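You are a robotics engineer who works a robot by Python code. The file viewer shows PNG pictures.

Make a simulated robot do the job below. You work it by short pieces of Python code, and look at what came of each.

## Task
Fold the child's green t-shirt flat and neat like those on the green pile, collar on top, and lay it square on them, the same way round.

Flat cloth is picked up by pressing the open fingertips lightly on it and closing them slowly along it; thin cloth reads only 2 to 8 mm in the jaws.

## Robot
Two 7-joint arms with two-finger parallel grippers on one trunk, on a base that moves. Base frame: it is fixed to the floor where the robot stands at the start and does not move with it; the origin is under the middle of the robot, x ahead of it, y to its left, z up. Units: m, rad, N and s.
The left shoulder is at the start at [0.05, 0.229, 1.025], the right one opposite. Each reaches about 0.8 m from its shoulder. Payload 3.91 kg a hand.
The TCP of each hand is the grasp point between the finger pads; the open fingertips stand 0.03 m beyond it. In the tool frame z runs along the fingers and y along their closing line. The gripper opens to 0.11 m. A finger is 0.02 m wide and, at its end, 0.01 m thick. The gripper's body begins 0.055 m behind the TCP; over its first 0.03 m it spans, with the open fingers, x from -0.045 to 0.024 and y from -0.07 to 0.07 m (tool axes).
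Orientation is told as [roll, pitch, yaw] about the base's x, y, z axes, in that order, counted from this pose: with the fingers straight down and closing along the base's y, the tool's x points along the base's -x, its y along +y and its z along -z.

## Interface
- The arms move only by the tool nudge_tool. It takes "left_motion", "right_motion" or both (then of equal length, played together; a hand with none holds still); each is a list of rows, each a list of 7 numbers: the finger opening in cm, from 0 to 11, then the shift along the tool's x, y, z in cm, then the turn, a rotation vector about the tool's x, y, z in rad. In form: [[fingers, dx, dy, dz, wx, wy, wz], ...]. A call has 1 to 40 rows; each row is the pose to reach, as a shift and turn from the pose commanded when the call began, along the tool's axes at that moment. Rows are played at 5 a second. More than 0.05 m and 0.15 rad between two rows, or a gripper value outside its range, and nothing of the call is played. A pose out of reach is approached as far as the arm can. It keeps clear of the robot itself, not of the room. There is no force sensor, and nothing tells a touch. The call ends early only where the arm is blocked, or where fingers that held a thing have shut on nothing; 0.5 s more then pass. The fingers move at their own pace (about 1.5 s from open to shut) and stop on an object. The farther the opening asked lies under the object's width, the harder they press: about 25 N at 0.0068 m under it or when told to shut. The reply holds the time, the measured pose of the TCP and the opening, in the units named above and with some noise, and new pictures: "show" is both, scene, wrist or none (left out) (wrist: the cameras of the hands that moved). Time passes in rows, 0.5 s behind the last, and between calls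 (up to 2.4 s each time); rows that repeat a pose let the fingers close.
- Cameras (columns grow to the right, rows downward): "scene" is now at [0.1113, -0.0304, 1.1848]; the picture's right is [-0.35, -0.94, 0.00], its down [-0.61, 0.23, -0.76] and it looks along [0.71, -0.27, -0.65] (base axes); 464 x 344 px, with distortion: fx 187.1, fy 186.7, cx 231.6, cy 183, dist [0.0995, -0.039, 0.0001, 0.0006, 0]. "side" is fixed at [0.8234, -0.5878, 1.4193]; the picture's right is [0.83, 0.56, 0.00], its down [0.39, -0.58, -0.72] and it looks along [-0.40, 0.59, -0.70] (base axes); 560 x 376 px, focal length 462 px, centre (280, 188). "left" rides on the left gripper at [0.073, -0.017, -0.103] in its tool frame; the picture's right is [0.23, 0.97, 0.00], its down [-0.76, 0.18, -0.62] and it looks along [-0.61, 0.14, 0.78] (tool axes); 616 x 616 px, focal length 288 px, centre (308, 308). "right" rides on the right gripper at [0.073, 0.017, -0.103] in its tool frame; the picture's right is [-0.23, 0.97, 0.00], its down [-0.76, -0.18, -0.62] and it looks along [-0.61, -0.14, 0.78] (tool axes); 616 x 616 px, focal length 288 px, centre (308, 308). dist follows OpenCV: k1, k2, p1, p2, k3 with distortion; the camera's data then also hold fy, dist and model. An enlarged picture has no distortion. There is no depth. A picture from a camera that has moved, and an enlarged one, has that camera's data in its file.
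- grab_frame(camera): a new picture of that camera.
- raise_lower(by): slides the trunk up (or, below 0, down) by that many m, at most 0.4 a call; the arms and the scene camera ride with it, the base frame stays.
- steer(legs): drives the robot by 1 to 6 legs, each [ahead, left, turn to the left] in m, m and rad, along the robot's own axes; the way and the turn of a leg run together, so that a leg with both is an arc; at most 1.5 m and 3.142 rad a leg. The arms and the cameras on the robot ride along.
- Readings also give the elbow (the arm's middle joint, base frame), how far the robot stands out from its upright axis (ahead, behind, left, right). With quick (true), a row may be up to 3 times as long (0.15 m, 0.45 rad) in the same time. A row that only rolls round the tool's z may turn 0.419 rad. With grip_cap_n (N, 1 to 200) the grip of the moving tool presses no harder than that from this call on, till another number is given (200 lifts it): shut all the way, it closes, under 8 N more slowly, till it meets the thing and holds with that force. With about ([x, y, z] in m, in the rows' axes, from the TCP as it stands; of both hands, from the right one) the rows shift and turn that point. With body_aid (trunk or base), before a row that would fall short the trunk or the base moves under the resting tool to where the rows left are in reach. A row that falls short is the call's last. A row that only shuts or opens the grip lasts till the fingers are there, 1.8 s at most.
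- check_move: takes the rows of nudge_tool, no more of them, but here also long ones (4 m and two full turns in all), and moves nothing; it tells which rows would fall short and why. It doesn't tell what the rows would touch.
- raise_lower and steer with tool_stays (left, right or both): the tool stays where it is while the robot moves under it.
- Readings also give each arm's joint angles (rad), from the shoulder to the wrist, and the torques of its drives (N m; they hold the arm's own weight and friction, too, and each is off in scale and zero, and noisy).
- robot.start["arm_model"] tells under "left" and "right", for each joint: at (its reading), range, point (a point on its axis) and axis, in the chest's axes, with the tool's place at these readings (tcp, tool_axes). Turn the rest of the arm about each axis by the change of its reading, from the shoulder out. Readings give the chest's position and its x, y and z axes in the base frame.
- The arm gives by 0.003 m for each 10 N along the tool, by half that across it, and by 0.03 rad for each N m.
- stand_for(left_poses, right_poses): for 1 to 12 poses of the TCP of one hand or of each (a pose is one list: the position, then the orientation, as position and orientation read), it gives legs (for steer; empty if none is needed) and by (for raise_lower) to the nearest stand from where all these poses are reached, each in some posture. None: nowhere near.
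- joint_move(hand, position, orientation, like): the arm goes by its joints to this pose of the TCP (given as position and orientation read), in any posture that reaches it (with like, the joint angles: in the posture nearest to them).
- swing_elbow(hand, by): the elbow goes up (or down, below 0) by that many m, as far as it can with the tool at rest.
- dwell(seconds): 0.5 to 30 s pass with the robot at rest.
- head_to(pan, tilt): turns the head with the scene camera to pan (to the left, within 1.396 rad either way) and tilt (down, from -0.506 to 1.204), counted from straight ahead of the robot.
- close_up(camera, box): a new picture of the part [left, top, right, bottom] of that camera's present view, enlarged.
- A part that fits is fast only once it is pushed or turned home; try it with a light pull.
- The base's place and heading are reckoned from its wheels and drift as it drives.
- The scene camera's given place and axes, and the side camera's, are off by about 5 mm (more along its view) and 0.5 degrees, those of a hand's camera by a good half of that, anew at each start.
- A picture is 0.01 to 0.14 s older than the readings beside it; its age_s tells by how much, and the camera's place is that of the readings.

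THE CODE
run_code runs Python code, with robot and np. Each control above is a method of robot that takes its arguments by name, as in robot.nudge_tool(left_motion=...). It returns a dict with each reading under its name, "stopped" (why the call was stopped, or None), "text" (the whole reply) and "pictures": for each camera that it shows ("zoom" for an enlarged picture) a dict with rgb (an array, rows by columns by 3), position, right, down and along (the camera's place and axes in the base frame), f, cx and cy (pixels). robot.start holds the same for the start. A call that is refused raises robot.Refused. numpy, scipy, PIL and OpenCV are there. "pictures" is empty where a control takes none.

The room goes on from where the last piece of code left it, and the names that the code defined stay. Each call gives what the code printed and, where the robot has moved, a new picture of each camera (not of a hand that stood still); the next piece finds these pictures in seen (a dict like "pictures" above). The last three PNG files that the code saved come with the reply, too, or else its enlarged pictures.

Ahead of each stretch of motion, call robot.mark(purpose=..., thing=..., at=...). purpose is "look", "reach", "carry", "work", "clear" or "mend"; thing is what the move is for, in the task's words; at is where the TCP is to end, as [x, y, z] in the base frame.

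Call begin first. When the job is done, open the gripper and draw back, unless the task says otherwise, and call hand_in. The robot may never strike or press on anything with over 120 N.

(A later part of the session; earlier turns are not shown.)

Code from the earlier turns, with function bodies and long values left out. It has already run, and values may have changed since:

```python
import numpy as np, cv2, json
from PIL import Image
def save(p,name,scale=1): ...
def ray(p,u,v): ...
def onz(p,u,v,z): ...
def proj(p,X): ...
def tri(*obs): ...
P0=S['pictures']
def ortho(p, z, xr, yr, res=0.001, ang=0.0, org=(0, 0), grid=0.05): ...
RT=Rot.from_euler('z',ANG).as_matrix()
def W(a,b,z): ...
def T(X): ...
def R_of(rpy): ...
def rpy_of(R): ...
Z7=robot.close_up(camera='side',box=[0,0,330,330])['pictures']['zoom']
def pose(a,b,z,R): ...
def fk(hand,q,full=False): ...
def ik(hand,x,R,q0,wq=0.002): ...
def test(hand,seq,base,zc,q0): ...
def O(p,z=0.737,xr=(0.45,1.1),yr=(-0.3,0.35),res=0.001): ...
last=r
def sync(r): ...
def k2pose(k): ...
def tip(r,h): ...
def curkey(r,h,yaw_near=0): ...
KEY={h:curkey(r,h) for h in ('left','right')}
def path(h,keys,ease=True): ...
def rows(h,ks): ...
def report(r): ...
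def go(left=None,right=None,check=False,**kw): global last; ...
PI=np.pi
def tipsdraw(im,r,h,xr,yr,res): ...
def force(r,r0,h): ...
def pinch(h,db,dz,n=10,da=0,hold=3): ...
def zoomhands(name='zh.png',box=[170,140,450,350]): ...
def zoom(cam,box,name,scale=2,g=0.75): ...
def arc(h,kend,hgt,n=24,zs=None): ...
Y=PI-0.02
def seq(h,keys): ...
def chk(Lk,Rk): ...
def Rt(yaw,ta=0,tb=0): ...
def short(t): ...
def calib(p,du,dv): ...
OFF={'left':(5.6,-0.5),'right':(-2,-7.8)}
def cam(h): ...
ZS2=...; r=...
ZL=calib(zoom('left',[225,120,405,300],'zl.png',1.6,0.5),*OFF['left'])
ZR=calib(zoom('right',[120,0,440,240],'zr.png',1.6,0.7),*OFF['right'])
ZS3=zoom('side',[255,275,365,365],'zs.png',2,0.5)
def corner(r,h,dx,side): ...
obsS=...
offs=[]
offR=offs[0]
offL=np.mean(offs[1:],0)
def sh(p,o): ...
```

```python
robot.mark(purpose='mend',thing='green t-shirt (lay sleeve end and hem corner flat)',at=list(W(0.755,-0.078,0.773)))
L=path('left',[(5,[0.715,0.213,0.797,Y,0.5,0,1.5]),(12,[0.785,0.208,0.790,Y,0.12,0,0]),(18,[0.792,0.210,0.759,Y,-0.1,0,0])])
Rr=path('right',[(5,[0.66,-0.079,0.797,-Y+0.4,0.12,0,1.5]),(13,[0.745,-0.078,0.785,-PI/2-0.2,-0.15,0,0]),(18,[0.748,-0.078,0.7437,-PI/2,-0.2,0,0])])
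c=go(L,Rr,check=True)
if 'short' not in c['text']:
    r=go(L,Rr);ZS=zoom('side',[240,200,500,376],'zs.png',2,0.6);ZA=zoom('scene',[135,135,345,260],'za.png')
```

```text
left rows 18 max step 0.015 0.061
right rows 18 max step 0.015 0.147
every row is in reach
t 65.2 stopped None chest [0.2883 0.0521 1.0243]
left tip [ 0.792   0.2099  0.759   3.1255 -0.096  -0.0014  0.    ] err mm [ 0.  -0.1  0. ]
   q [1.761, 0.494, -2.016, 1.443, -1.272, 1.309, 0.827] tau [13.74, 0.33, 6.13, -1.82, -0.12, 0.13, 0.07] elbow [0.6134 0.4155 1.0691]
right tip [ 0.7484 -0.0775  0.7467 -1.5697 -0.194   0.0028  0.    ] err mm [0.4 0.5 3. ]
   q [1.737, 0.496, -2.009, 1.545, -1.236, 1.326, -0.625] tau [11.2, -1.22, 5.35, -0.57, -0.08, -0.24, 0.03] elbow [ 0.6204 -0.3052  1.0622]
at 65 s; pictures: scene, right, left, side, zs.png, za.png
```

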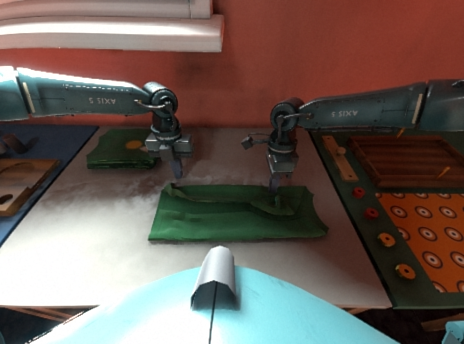

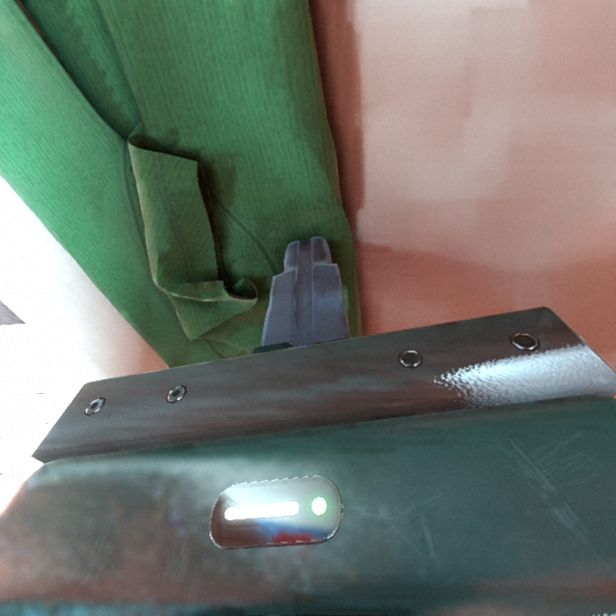

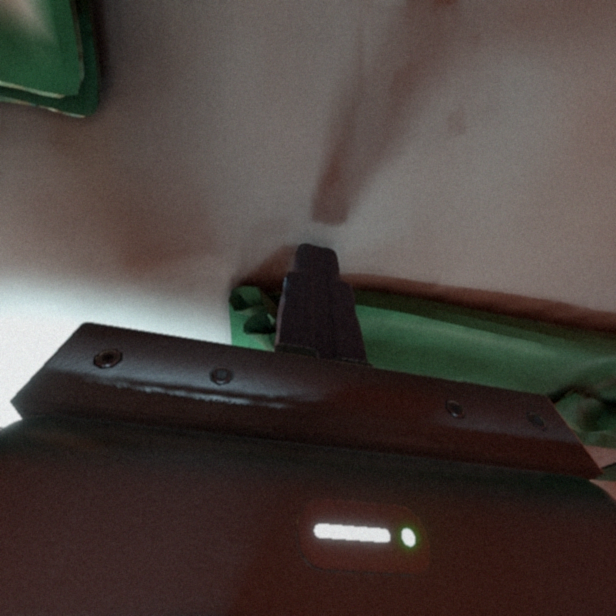

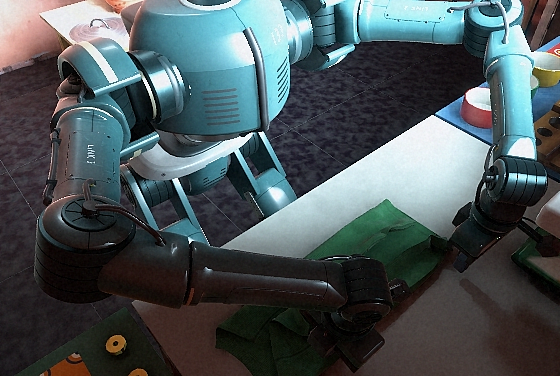

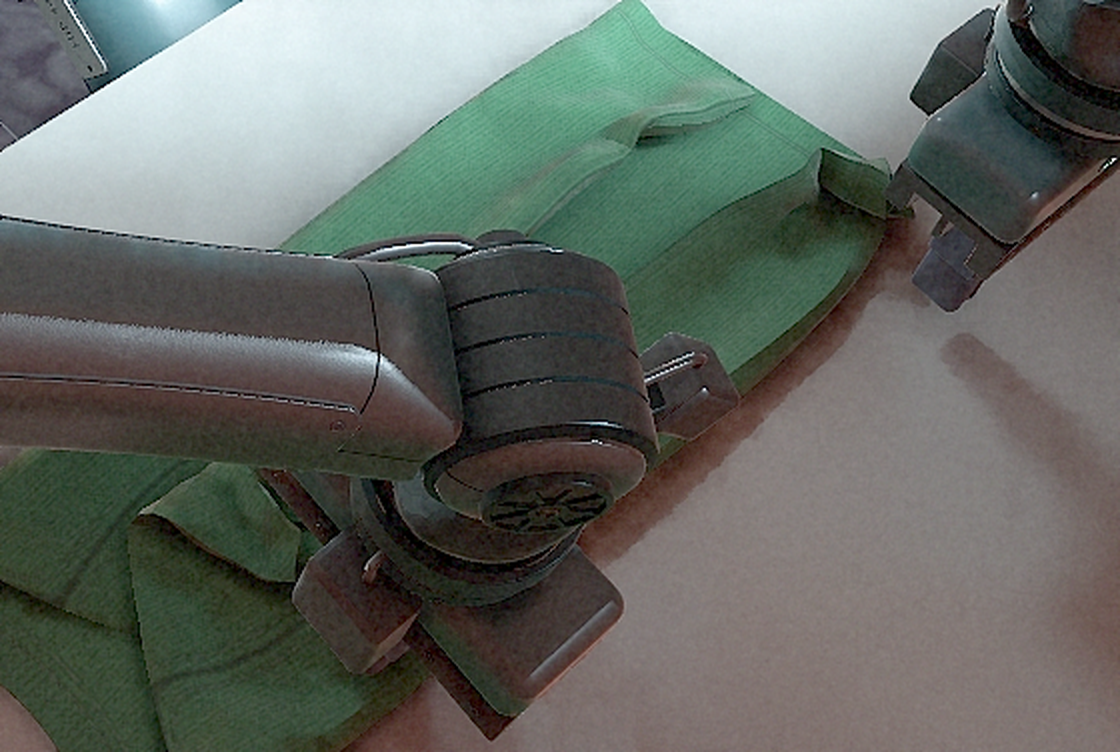

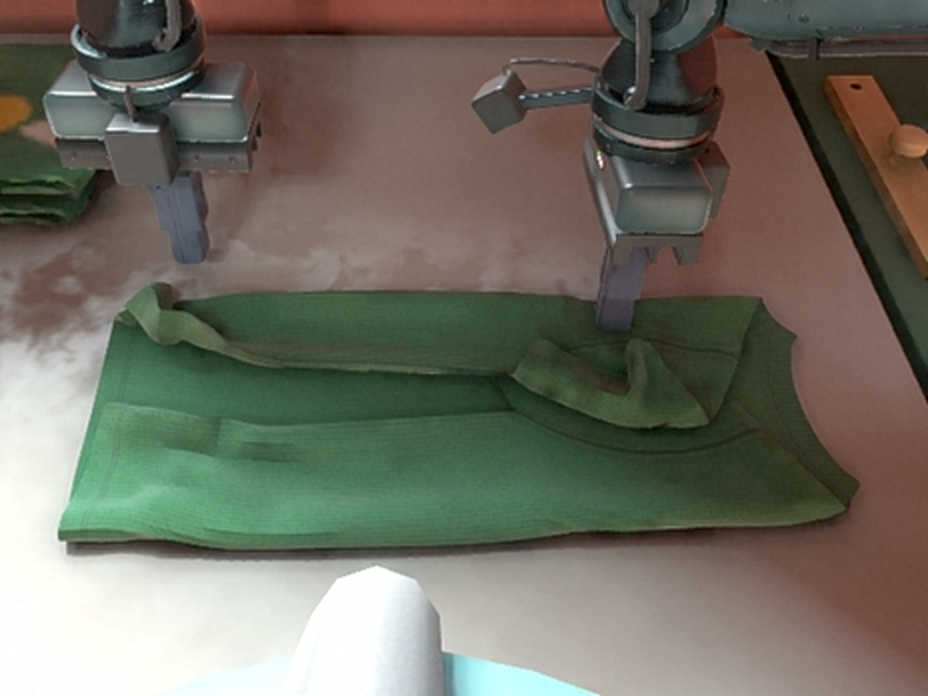

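```python
n=15
Rr=np.array([[0.748-0.49*w,-0.078,0.7448+0.099*w,-PI/2,-0.2,0,100*w] for w in np.r_[np.linspace(0.11/14,0.11,14),0.11]])
L=path('left',[(4,[0.766,0.217,0.758,Y,-0.1,0,0]),(8,[0.736,0.227,0.762,Y,-0.1,0,0]),(12,[0.703,0.234,0.763,Y,-0.08,0,0]),(15,[0.688,0.236,0.769,Y,-0.05,0,0])])
c=go(L,Rr,check=True)
if 'short' not in c['text']:
    r=go(L,Rr);ZS=zoom('side',[240,200,500,376],'zs.png',2,0.6);ZA=zoom('scene',[135,135,345,260],'za.png')
```

```text
left rows 15 max step 0.009 0.013
right rows 15 max step 0.004 0.000
every row is in reach
t 68.8 stopped None chest [0.2887 0.0521 1.0249]
left tip [ 0.6872  0.2361  0.7691  3.1254 -0.053  -0.0011  0.    ] err mm [-0.8  0.1  0.1]
   q [1.894, 0.756, -2.087, 1.984, -1.412, 1.236, 1.103] tau [10.76, -1.34, 6.27, -1.5, 0.03, 0.19, 0.06] elbow [0.5626 0.4842 1.091 ]
right tip [ 0.6955 -0.0774  0.7574 -1.5676 -0.189   0.0044 11.    ] err mm [1.4 0.6 1.7]
   q [1.803, 0.579, -2.033, 1.799, -1.265, 1.281, -0.471] tau [11.01, 0.08, 4.79, 0.58, 0.3, 0.29, 0.08] elbow [ 0.6067 -0.3291  1.0779]
at 69 s; pictures: scene, right, left, side, zs.png, za.png
```

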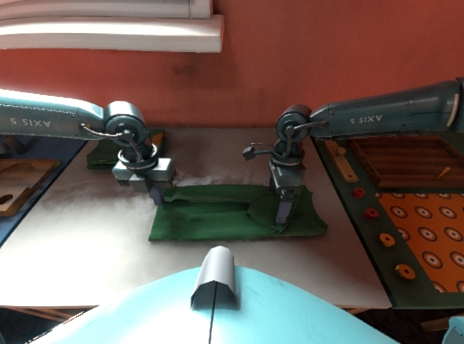

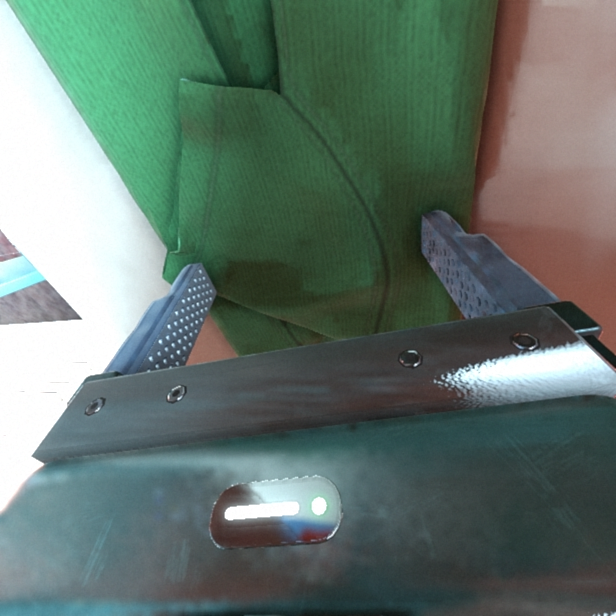

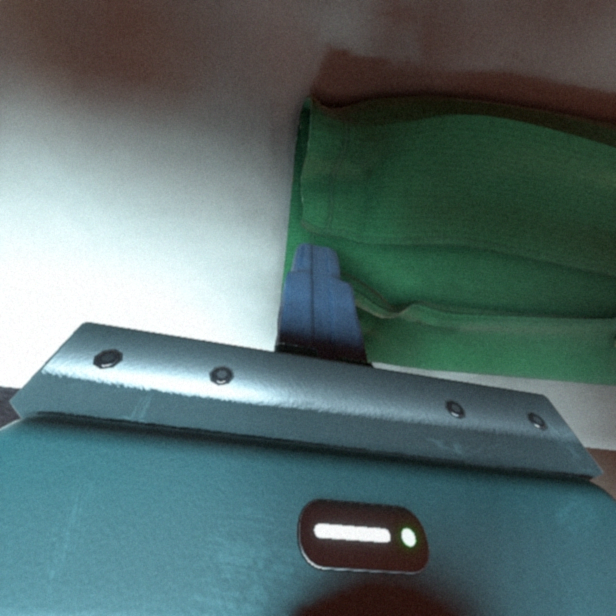

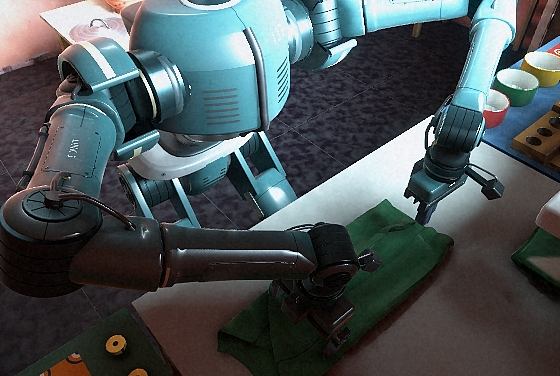

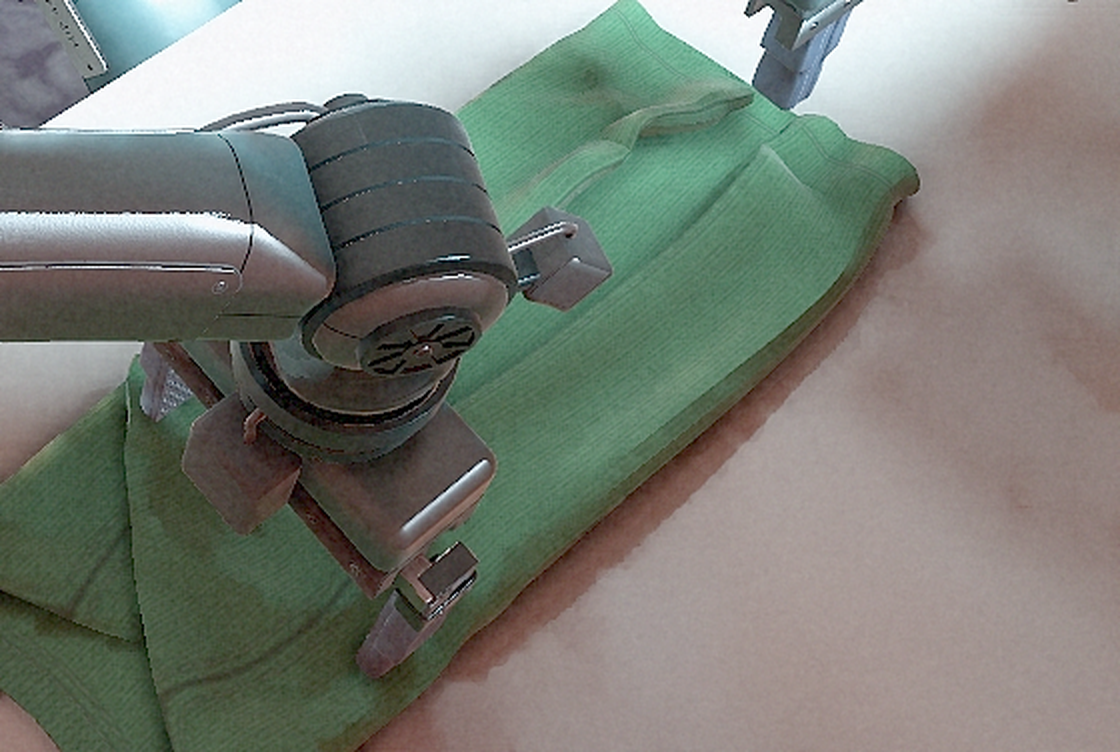

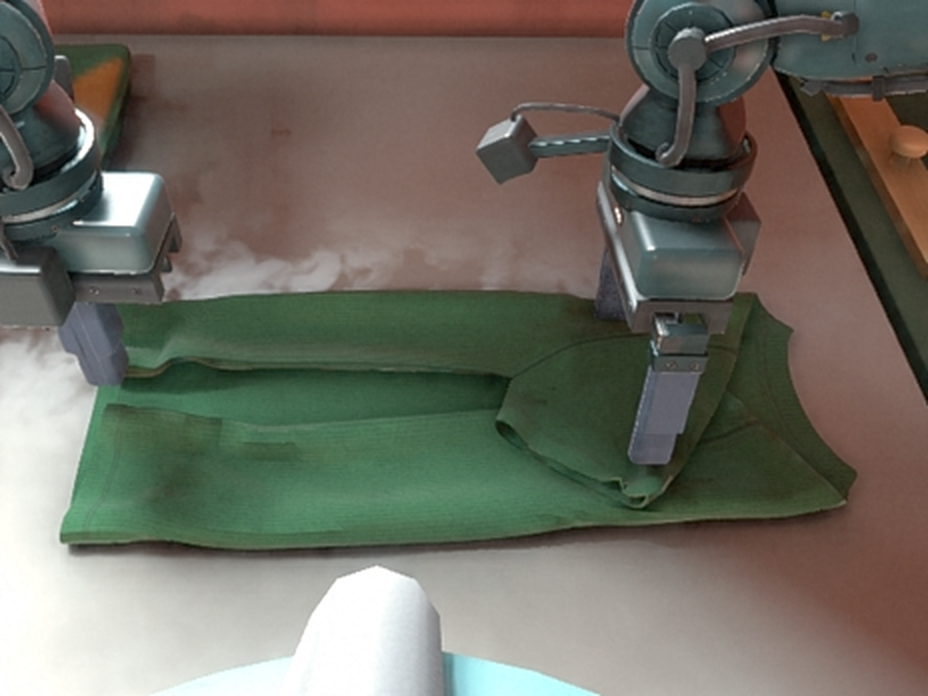

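```python
Image.fromarray(O(ZA,z=0.745,xr=(0.55,0.85),yr=(-0.25,0.32),res=0.0005)).save('o1.png')
# clearance model: capsules for the links, boxes for the hands
def segd(p1,q1,p2,q2):
    t=np.linspace(0,1,15)[:,None];A=p1+(q1-p1)*t;d=q2-p2
    u=np.clip((A-p2)@d/(d@d),0,1)[:,None];return np.linalg.norm(A-(p2+u*d),axis=1).min()
BOX=[((-0.03,0.026),(-0.072,0.072),(-0.125,-0.055)),((-0.06,-0.025),(-0.022,0.022),(-0.125,-0.075)),((0.06,0.115),(-0.04,0.04),(-0.145,-0.09)),((-0.045,0.045),(-0.045,0.045),(-0.15,-0.125))]
def boxpts(x,R):
    P=[]
    for bx in BOX:
        g=np.array(np.meshgrid(*[np.linspace(*r,6) for r in bx])).reshape(3,-1).T;P.append(g)
    return np.vstack(P)@R.T+x
def boxd(P,x,R):
    L=(P-x)@R;d=1
    for bx in BOX:
        lo=np.array([r[0] for r in bx]);hi=np.array([r[1] for r in bx])
        d=min(d,np.linalg.norm(np.maximum(0,np.maximum(lo-L,L-hi)),axis=1).min())
    return d
def clear(qL,qR):
    xl,Rl,pl,_=fk('left',qL,True);xr,Rr_,pr,_=fk('right',qR,True)
    caps=lambda p,x,R:[(p[1],p[3],0.06),(p[3],p[5],0.048),(p[5],x-0.13*R[:,2],0.048)]
    cl,cr=caps(pl,xl,Rl),caps(pr,xr,Rr_)
    dd=min(segd(a[0],a[1],b[0],b[1])-a[2]-b[2] for a in cl for b in cr)
    db=min(boxd(boxpts(xl,Rl),xr,Rr_),boxd(boxpts(xr,Rr_),xl,Rl))
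    t=np.linspace(0,1,12)[:,None]
    dc=min([boxd(c[0]+(c[1]-c[0])*t,xr,Rr_)-c[2] for c in cl]+[boxd(c[0]+(c[1]-c[0])*t,xl,Rl)-c[2] for c in cr])
    return round(dd,3),round(db,3),round(dc,3)
def sim(Lk,Rk,base,zc=1.025,q=None,verbose=True):
    q=q or {h:np.array(last[h+'_joint angles']) for h in ('left','right')};q=dict(q)
    for kl,kr in zip(Lk,Rk):
        es=[];ws=[]
        for h,k in (('left',kl),('right',kr)):
            x,R=k2pose(k);q[h],e=ik(h,T(x)-[base[0],base[1],zc],RT.T@R,q[h]);es.append(round(e,4))
            ws.append((fk(h,q[h],True)[2][5]+[base[0],base[1],zc]).round(2))
        if verbose: print(np.round(kl[:3],2),'err',es,'clear',clear(q['left'],q['right']),'wr',*ws,'\n     ',q['left'].round(2),q['right'].round(2))
    return q
c0=0.688
def pair(b,z,tb,hs=0.058,sl=0.22,sr=0.22): return [c0-hs,b,z,PI/2,sl,tb,1],[c0+hs,b,z,-PI/2,-sr,tb,1]
ps=[pair(-0.055,0.745,0.3,0.072),pair(-0.055,0.745,0.3),pair(-0.02,0.83,0.1),pair(0.03,0.87,-0.2)]
q=sim([[0.68,0.2,0.78,PI/2,0,0,1]]+[p[0] for p in ps],[[0.75,-0.1,0.78,-PI/2,0,0,1]]+[p[1] for p in ps],(0.2887,0.052))
ps=[pair(0.28,0.87,-0.2),pair(0.30,0.82,-0.6),pair(0.31,0.785,-0.9)]
q=sim([p[0] for p in ps],[p[1] for p in ps],(0.2887,0.30),q=q)
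```

```text
[0.68 0.2  0.78] err [np.float64(0.0), np.float64(0.0)] clear (np.float64(0.212), np.float64(0.07), np.float64(0.139)) wr [0.68 0.2  1.  ] [ 0.75 -0.1   1.  ] 
      [ 1.88  0.7  -2.01  2.05 -1.47  1.25 -0.29] [ 1.86  0.61 -2.04  1.76 -1.38  1.24 -0.51]
[ 0.62 -0.06  0.74] err [np.float64(0.0), np.float64(0.0)] clear (np.float64(0.073), np.float64(0.041), np.float64(0.087)) wr [ 0.57 -0.12  0.95] [ 0.81 -0.12  0.95] 
      [ 1.78 -0.38 -1.96  1.54 -1.48  1.46  0.25] [ 1.62  0.57 -1.89  1.47 -1.11  1.22 -0.84]
[ 0.63 -0.06  0.74] err [np.float64(0.0), np.float64(0.0)] clear (np.float64(0.069), np.float64(0.013), np.float64(0.061)) wr [ 0.58 -0.12  0.95] [ 0.79 -0.12  0.95] 
      [ 1.78 -0.37 -1.97  1.5  -1.48  1.46  0.21] [ 1.63  0.6  -1.9   1.54 -1.13  1.2  -0.8 ]
[ 0.63 -0.02  0.83] err [np.float64(0.0), np.float64(0.0)] clear (np.float64(0.078), np.float64(0.013), np.float64(0.055)) wr [ 0.58 -0.04  1.04] [ 0.79 -0.04  1.04] 
      [ 1.93 -0.06 -1.79  1.83 -1.47  1.42  0.26] [ 1.83  0.41 -1.88  1.49 -1.07  1.43 -0.6 ]
[0.63 0.03 0.87] err [np.float64(0.0), np.float64(0.0)] clear (np.float64(0.08), np.float64(0.013), np.float64(0.034)) wr [0.58 0.07 1.08] [0.79 0.07 1.08] 
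      [ 1.93  0.34 -1.69  2.15 -1.55  1.25  0.28] [ 1.91  0.07 -1.91  1.23 -1.04  1.68 -0.49]
[0.63 0.28 0.87] err [np.float64(0.0), np.float64(0.0)] clear (np.float64(0.08), np.float64(0.013), np.float64(0.034)) wr [0.58 0.32 1.08] [0.79 0.32 1.08] 
      [ 1.93  0.35 -1.69  2.16 -1.55  1.25  0.28] [ 1.91  0.06 -1.91  1.22 -1.04  1.68 -0.49]
[0.63 0.3  0.82] err [np.float64(0.0), np.float64(0.0)] clear (np.float64(0.068), np.float64(0.013), np.float64(0.015)) wr [0.58 0.42 1.  ] [0.79 0.42 1.  ] 
      [ 1.65  0.72 -1.77  2.37 -1.97  0.87  0.29] [ 1.76 -0.31 -2.1   0.82 -1.14  1.92 -0.5 ]
[0.63 0.31 0.78] err [np.float64(0.0), np.float64(0.0335)] clear (np.float64(0.069), np.float64(0.001), np.float64(0.013)) wr [0.58 0.48 0.92] [0.77 0.45 0.94] 
      [ 1.38  0.94 -1.81  2.36 -2.23  0.48  0.2 ] [ 1.62 -0.39 -2.11  0.77 -1.33  2.   -0.43]
at 69 s; pictures: o1.png
```

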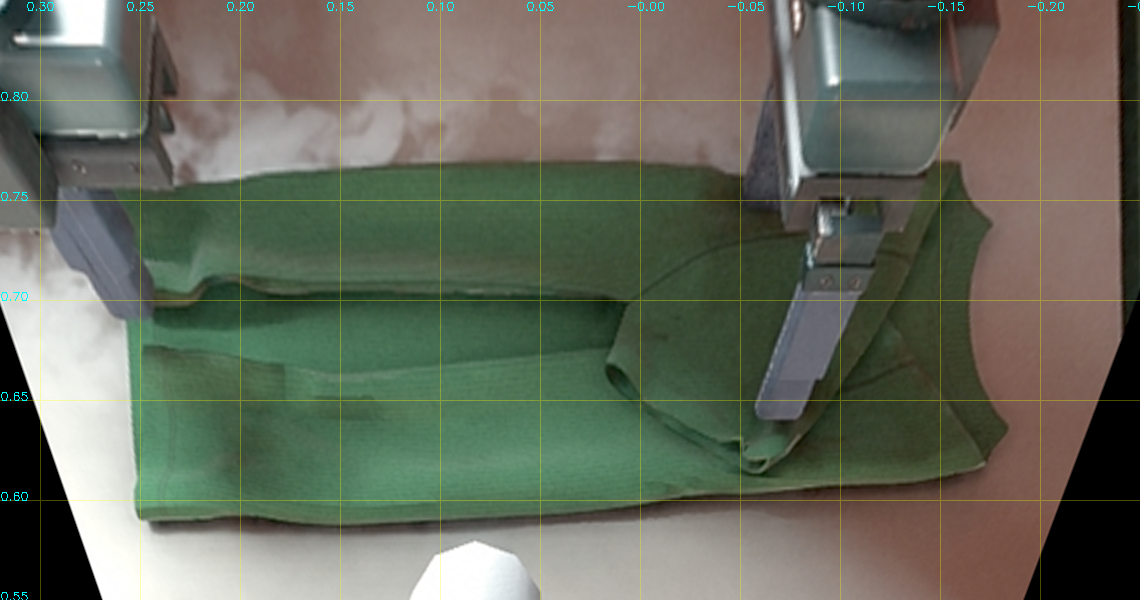

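```python
offS=(offL+offR)/2
ZSf=zoom('side',[200,170,480,376],'zs.png',2,0.55)
xr=(0.57,0.80)
ZAc=sh(ZA,W(0.004,-0.010,0))
Image.fromarray(np.vstack([O(ZAc,z=0.745,xr=xr,yr=(-0.22,0.3),res=0.0005),O(sh(ZSf,offS),z=0.745,xr=xr,yr=(-0.22,0.3),res=0.0005)])).save('o1.png')
```

```text
at 69 s; pictures: zs.png, o1.png
```

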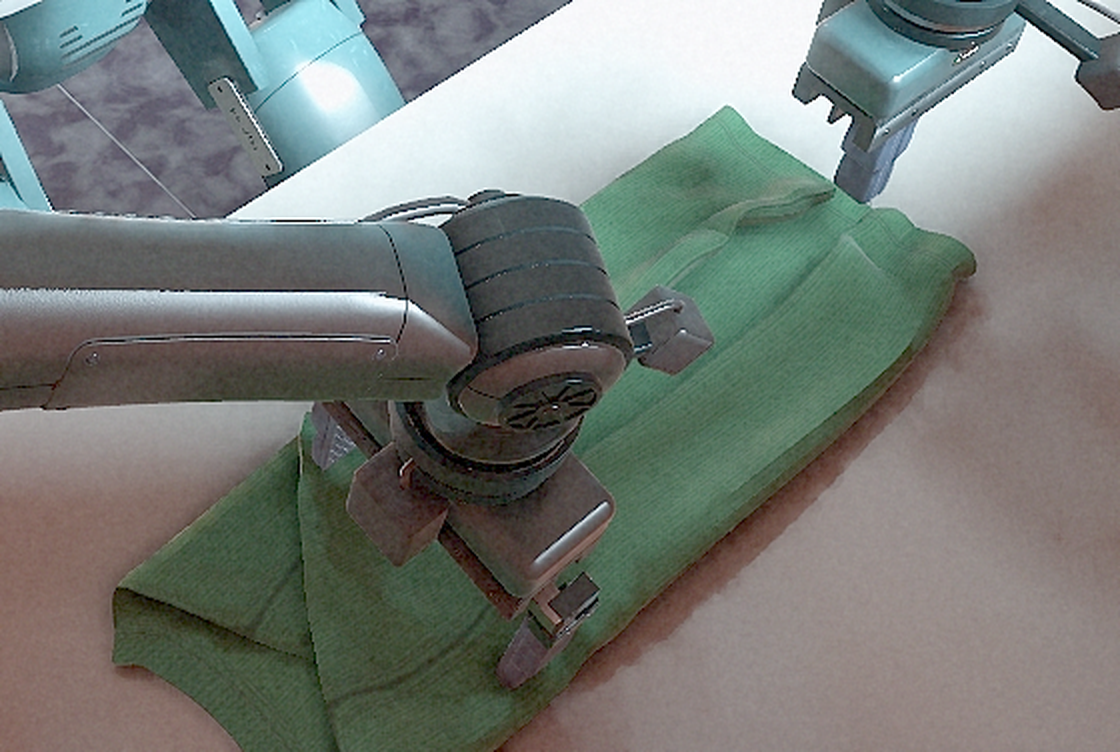

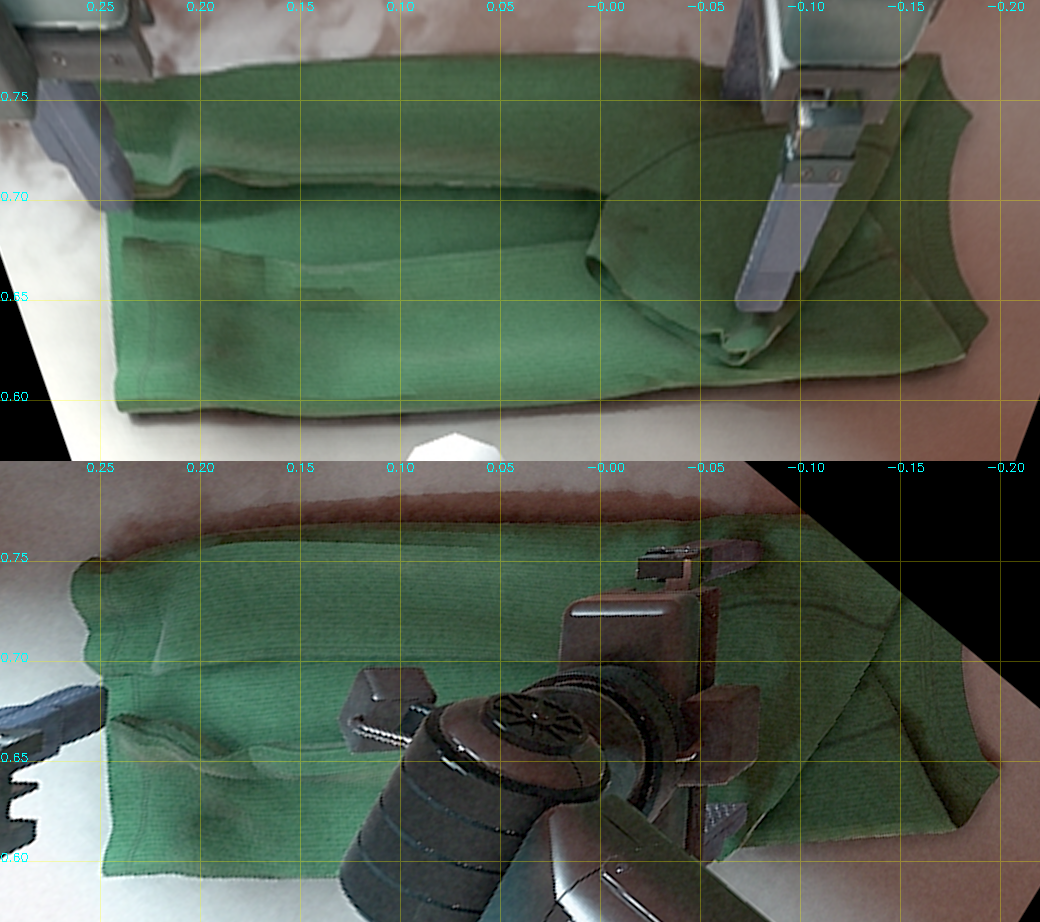

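```python
robot.mark(purpose='work',thing='green t-shirt (press the hem, draw the strip toward the pile)',at=list(W(0.688,0.335,0.772)))
L=path('left',[(4,[0.686,0.234,0.783,Y-0.3,-0.03,0,3]),(15,[0.677,0.228,0.772,PI/2+0.03,0,0,11]),(20,[0.677,0.228,0.7420,PI/2,0,0,11])])
Rr=path('right',[(4,[0.699,-0.078,0.785,-PI/2,-0.17,0,11]),(20,[0.765,-0.055,0.782,-PI/2,-0.1,0.28,3.8])])
c=go(L,Rr,check=True)
if 'short' not in c['text']:
    r=go(L,Rr)
    lag=tip(r,'left')[2]-KEY['left'][2]
    if lag>0.0008:
        z=KEY['left'][2]+lag-0.002
        L=path('left',[(12,[0.690,0.335,z,PI/2,0,0,11])])
        r=go(L,None)
    ZS=zoom('side',[240,170,540,376],'zs.png',2,0.6);ZA=zoom('scene',[115,135,325,260],'za.png')
```

```text
left rows 20 max step 0.008 0.146
right rows 20 max step 0.010 0.027
every row is in reach
t 73.5 stopped None chest [0.2885 0.052  1.0254]
left tip [ 0.6772  0.2276  0.7442  1.5753  0.002   0.005  10.85  ] err mm [ 0.2 -0.4  2.2]
   q [1.801, 0.763, -2.056, 2.053, -1.574, 1.211, -0.326] tau [8.47, -0.3, 4.32, -0.41, 0.06, 0.16, 0.03] elbow [0.5665 0.4853 1.07  ]
right tip [ 0.7648 -0.055   0.782  -1.5707 -0.096   0.277   3.78  ] err mm [-0.2  0.  -0. ]
   q [1.724, 0.635, -1.892, 1.614, -1.194, 1.176, -0.709] tau [13.34, -1.03, 7.2, -0.47, 0.29, -0.18, -0.01] elbow [ 0.6011 -0.342   1.0589]
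t 76.5 stopped None chest [0.2886 0.0518 1.0245]
left tip [ 0.6901  0.3342  0.7441  1.5713  0.002   0.002  10.85  ] err mm [ 0.1 -0.8  1.9]
   q [1.857, 1.054, -2.124, 2.005, -1.571, 1.239, -0.667] tau [8.3, -1.1, 4.22, -1.52, -0.2, 0.44, 0.0] elbow [0.4988 0.5442 1.0622]
right tip [ 0.7646 -0.0551  0.7824 -1.5707 -0.096   0.279   3.78  ] err mm [-0.4 -0.1  0.4]
   q [1.728, 0.635, -1.892, 1.616, -1.192, 1.18, -0.709] tau [13.76, -0.69, 7.06, -0.34, 0.28, -0.13, 0.04] elbow [ 0.6012 -0.3429  1.059 ]
at 76 s; pictures: scene, right, left, side, zs.png, za.png
```

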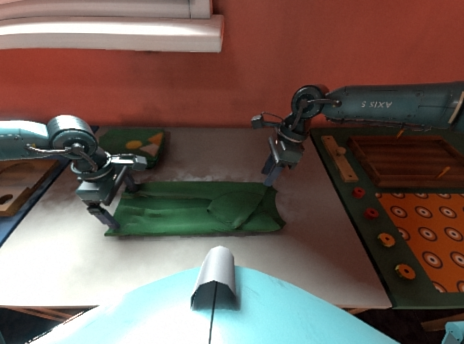

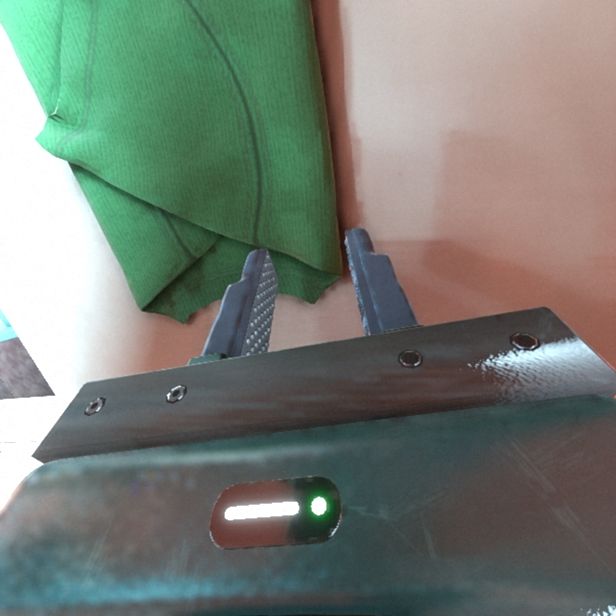

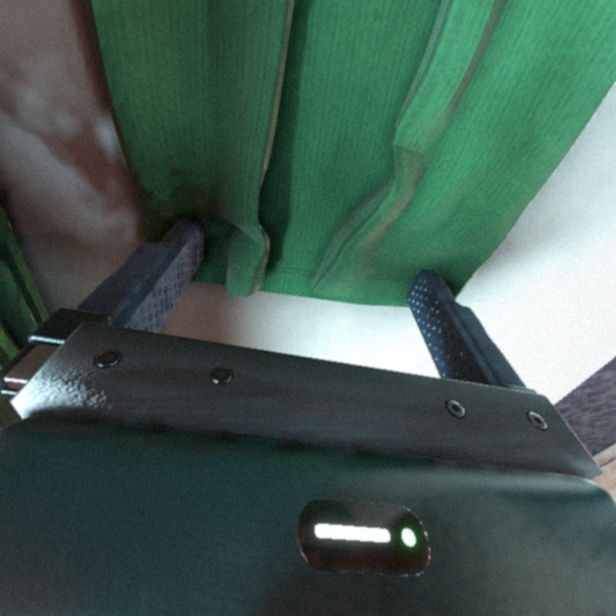

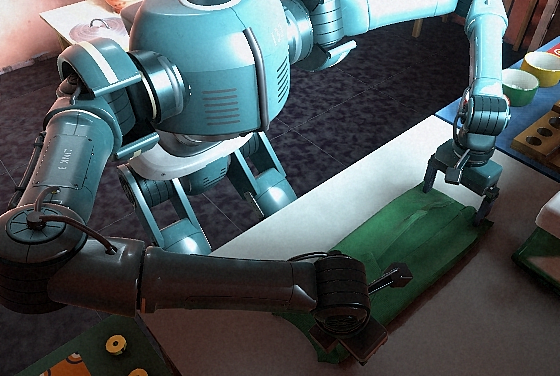

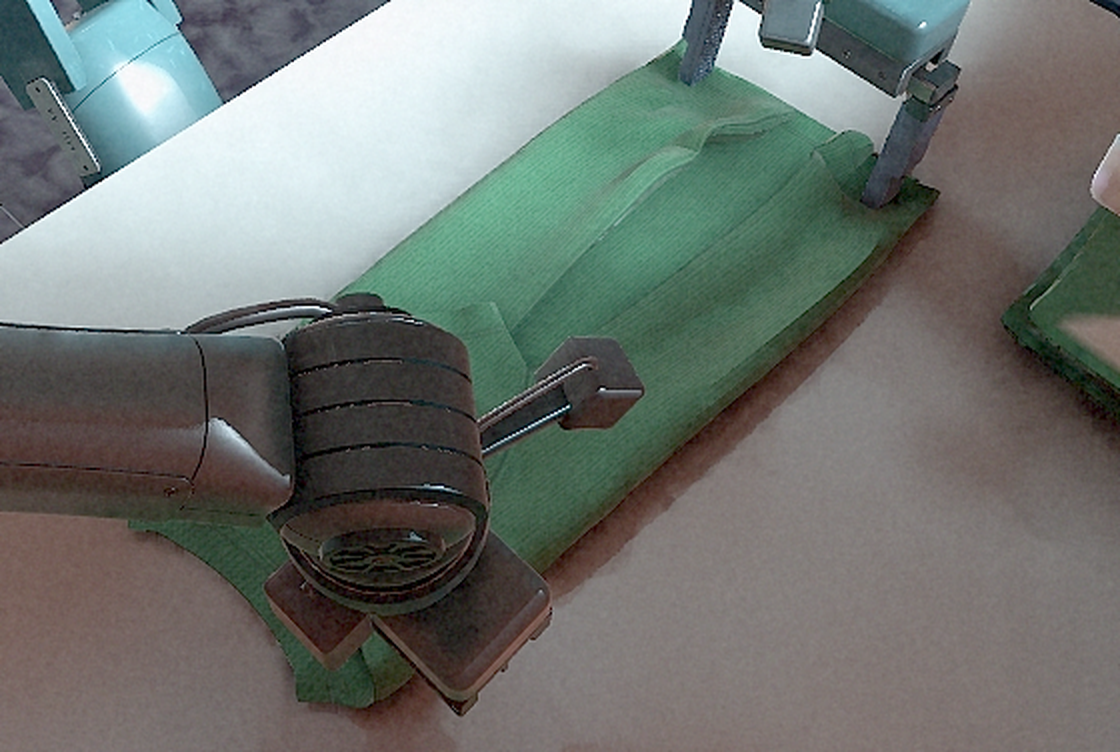

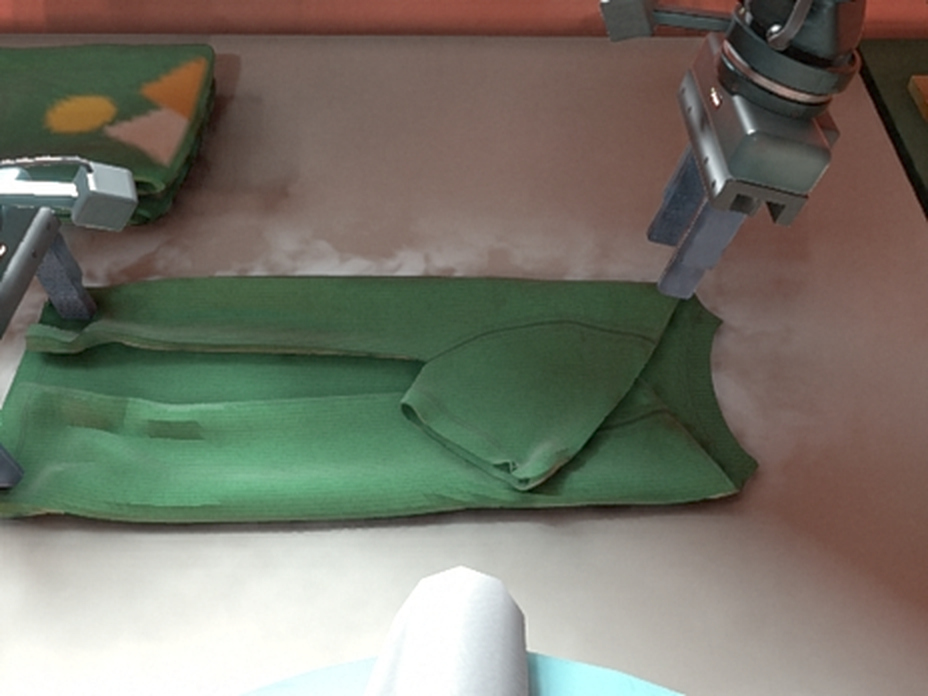

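```python
gr=cam('right');gl=cam('left')
ZAc=sh(ZA,W(0.004,-0.010,0))
xr=(0.57,0.83)
a=tipsdraw(O(gr,z=0.745,xr=xr,yr=(-0.13,0.17),res=0.0005),r,'right',xr,(-0.13,0.17),0.0005)
b=O(gl,z=0.745,xr=xr,yr=(0.13,0.41),res=0.0005)
top=np.hstack([b,a]);bot=O(ZAc,z=0.745,xr=xr,yr=(-0.14,0.44),res=0.0005)
w=min(top.shape[1],bot.shape[1])
Image.fromarray(np.vstack([top[:,:w],bot[:,:w]])).save('o1.png')
# left table leg
for nm,uv,z in [('leg top',(22,243),0.70),('leg foot',(122,316),0.0),('leg2 foot',(106,319),0.0)]:
    print(nm,T(onz(P0['scene'],*uv,z)))
```

```text
leg top [0.472  0.5583 0.7   ]
leg foot [0.4882 0.5414 0.    ]
leg2 foot [0.483  0.6171 0.    ]
at 76 s; pictures: o1.png
```

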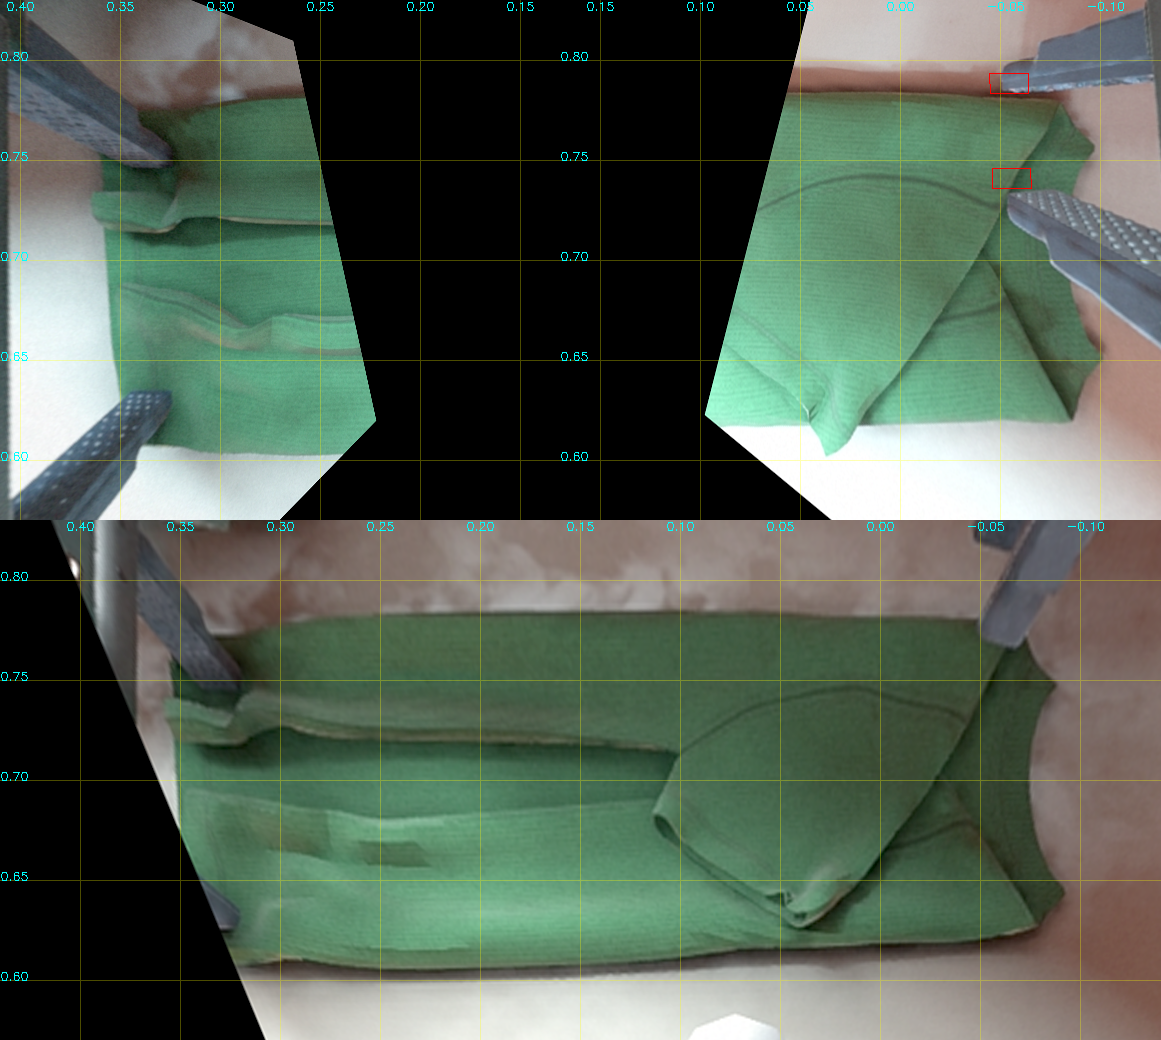

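```python
for zz in (0.36,0.42,0.48):
    print(zz,'right knee',onz(P0['right'],322,36,zz),onz(P0['right'],378,28,zz),' left knee',onz(Z7,590/2,455/2,zz),onz(Z7,520/2,490/2,zz))
TB=0.28
def edgekey(h,w,zin,wcmd=None):
    s=min(0.22,np.arcsin(0.004/(w+0.01)))
    if h=='right': return [0.758+w/2*np.cos(s),-0.052,zin-w/2*np.sin(s),-PI/2,-s,TB,100*(w if wcmd is None else wcmd)]
    return [0.643-w/2*np.cos(s),-0.056,zin-w/2*np.sin(s),PI/2,s,TB,100*(w if wcmd is None else wcmd)]
kl=np.array(edgekey('left',0.033,0.772));kr=np.array(edgekey('right',0.033,0.772))
L=path('left',[(4,[0.688,0.332,0.778,PI/2,0,0,11]),(13,[0.625,0.12,0.80,PI/2,0.12,0.1,5]),(24,kl)])
Rr=path('right',[(24,kr)])
go(L,Rr,check=True)
idx=[5,10,14,17,20,23]
q=sim(list(L[idx])+[edgekey('left',w,0.745) for w in (0.033,0.02,0.009)],list(Rr[idx])+[edgekey('right',w,0.745) for w in (0.033,0.02,0.009)],(0.2887,0.052))
print(chk(list(L)+[edgekey('left',w,0.744) for w in (0.033,0.02,0.009)],list(Rr)+[edgekey('right',w,0.744) for w in (0.033,0.02,0.009)]))
```

```text
0.36 right knee [ 0.2081 -0.1971  0.36  ] [ 0.2218 -0.0954  0.36  ]  left knee [0.1887 0.2292 0.36  ] [0.1489 0.122  0.36  ]
0.42 right knee [ 0.2125 -0.2     0.42  ] [ 0.2251 -0.1066  0.42  ]  left knee [0.2246 0.1829 0.42  ] [0.1871 0.0818 0.42  ]
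0.48 right knee [ 0.217  -0.2029  0.48  ] [ 0.2285 -0.1179  0.48  ]  left knee [0.2606 0.1366 0.48  ] [0.2253 0.0416 0.48  ]
left rows 24 max step 0.033 0.024
right rows 24 max step 0.001 0.000
every row is in reach
[0.68 0.31 0.79] err [np.float64(0.0), np.float64(0.0)] clear (np.float64(0.325), np.float64(0.174), np.float64(0.246)) wr [0.68 0.31 1.01] [ 0.79 -0.12  0.99] 
      [ 1.94  1.05 -2.08  2.1  -1.52  1.32 -0.57] [ 1.72  0.62 -1.89  1.59 -1.19  1.18 -0.72]
[0.63 0.17 0.8 ] err [np.float64(0.0), np.float64(0.0)] clear (np.float64(0.212), np.float64(0.085), np.float64(0.139)) wr [0.61 0.15 1.02] [ 0.79 -0.11  0.99] 
      [ 1.93  0.59 -1.96  2.25 -1.56  1.32  0.03] [ 1.71  0.61 -1.89  1.58 -1.19  1.17 -0.73]
[0.63 0.08 0.8 ] err [np.float64(0.0), np.float64(0.0)] clear (np.float64(0.143), np.float64(0.061), np.float64(0.096)) wr [0.6  0.05 1.01] [ 0.79 -0.11  0.98] 
      [ 1.89  0.22 -1.89  2.06 -1.49  1.37  0.2 ] [ 1.71  0.6  -1.89  1.57 -1.19  1.17 -0.73]
[0.63 0.02 0.79] err [np.float64(0.0), np.float64(0.0)] clear (np.float64(0.102), np.float64(0.033), np.float64(0.072)) wr [ 0.6  -0.03  1.  ] [ 0.79 -0.11  0.98] 
      [ 1.85 -0.03 -1.87  1.82 -1.43  1.43  0.2 ] [ 1.7   0.6  -1.89  1.56 -1.19  1.17 -0.73]
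[ 0.63 -0.04  0.78] err [np.float64(0.0), np.float64(0.0)] clear (np.float64(0.064), np.float64(0.021), np.float64(0.057)) wr [ 0.6  -0.09  0.99] [ 0.79 -0.11  0.98] 
      [ 1.8  -0.23 -1.88  1.58 -1.4   1.49  0.16] [ 1.7   0.59 -1.89  1.56 -1.2   1.17 -0.74]
[ 0.63 -0.06  0.77] err [np.float64(0.0), np.float64(0.0)] clear (np.float64(0.048), np.float64(0.02), np.float64(0.057)) wr [ 0.61 -0.12  0.98] [ 0.79 -0.11  0.98] 
      [ 1.77 -0.31 -1.88  1.46 -1.38  1.52  0.13] [ 1.7   0.59 -1.89  1.56 -1.2   1.16 -0.74]
[ 0.63 -0.06  0.74] err [np.float64(0.0), np.float64(0.0)] clear (np.float64(0.049), np.float64(0.02), np.float64(0.057)) wr [ 0.61 -0.12  0.95] [ 0.79 -0.11  0.95] 
      [ 1.73 -0.33 -1.93  1.44 -1.42  1.48  0.13] [ 1.65  0.58 -1.91  1.54 -1.22  1.12 -0.75]
[ 0.63 -0.06  0.74] err [np.float64(0.0), np.float64(0.0)] clear (np.float64(0.052), np.float64(0.015), np.float64(0.056)) wr [ 0.6  -0.12  0.95] [ 0.8  -0.11  0.95] 
      [ 1.74 -0.33 -1.94  1.45 -1.44  1.47  0.14] [ 1.64  0.58 -1.91  1.53 -1.19  1.15 -0.77]
[ 0.64 -0.06  0.74] err [np.float64(0.0), np.float64(0.0)] clear (np.float64(0.066), np.float64(0.019), np.float64(0.067)) wr [ 0.59 -0.12  0.95] [ 0.81 -0.11  0.95] 
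      [ 1.76 -0.35 -1.96  1.49 -1.49  1.45  0.19] [ 1.63  0.55 -1.89  1.47 -1.13  1.22 -0.82]
every row is in reach
at 76 s; pictures: scene, side
```

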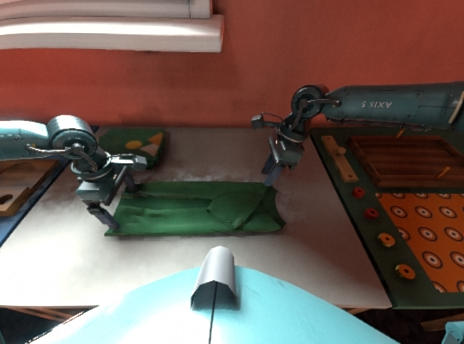

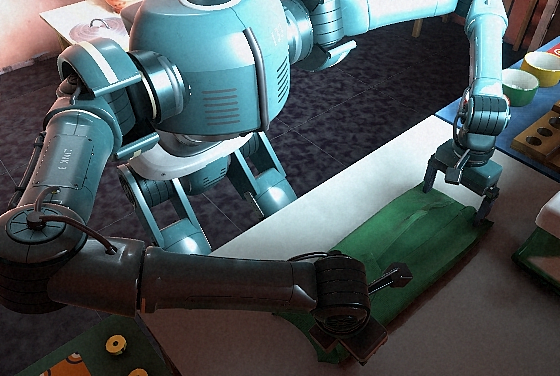

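```python
robot.mark(purpose='reach',thing='green t-shirt (both shoulder corners)',at=list(W(0.627,-0.064,0.774)))
r=go(L,Rr)
gr=cam('right');gl=cam('left')
xr=(0.57,0.83);yr=(-0.15,0.05)
a=tipsdraw(O(gl,z=0.744,xr=xr,yr=yr,res=0.0004),r,'left',xr,yr,0.0004)
b=tipsdraw(O(gr,z=0.744,xr=xr,yr=yr,res=0.0004),r,'right',xr,yr,0.0004)
Image.fromarray(np.hstack([a,b])).save('o1.png')
ZS=zoom('side',[220,200,440,376],'zs.png',2,0.6)
```

```text
t 81.6 stopped None chest [0.2887 0.052  1.0257]
left tip [ 0.627  -0.0563  0.7706  1.5713  0.0939  0.279   3.39  ] err mm [ 0.5 -0.3  0.1]
   q [1.775, -0.325, -1.887, 1.45, -1.379, 1.513, 0.119] tau [9.96, 2.51, 5.9, -2.39, -0.04, 0.45, 0.02] elbow [0.621  0.167  1.0781]
right tip [ 0.7741 -0.0517  0.7703 -1.5707 -0.098   0.277   3.5   ] err mm [-0.3  0.3 -0.2]
   q [1.696, 0.606, -1.894, 1.564, -1.199, 1.168, -0.733] tau [14.05, -0.31, 7.06, 0.09, 0.24, -0.14, 0.06] elbow [ 0.6073 -0.3342  1.053 ]
at 82 s; pictures: scene, right, left, side, o1.png, zs.png
```

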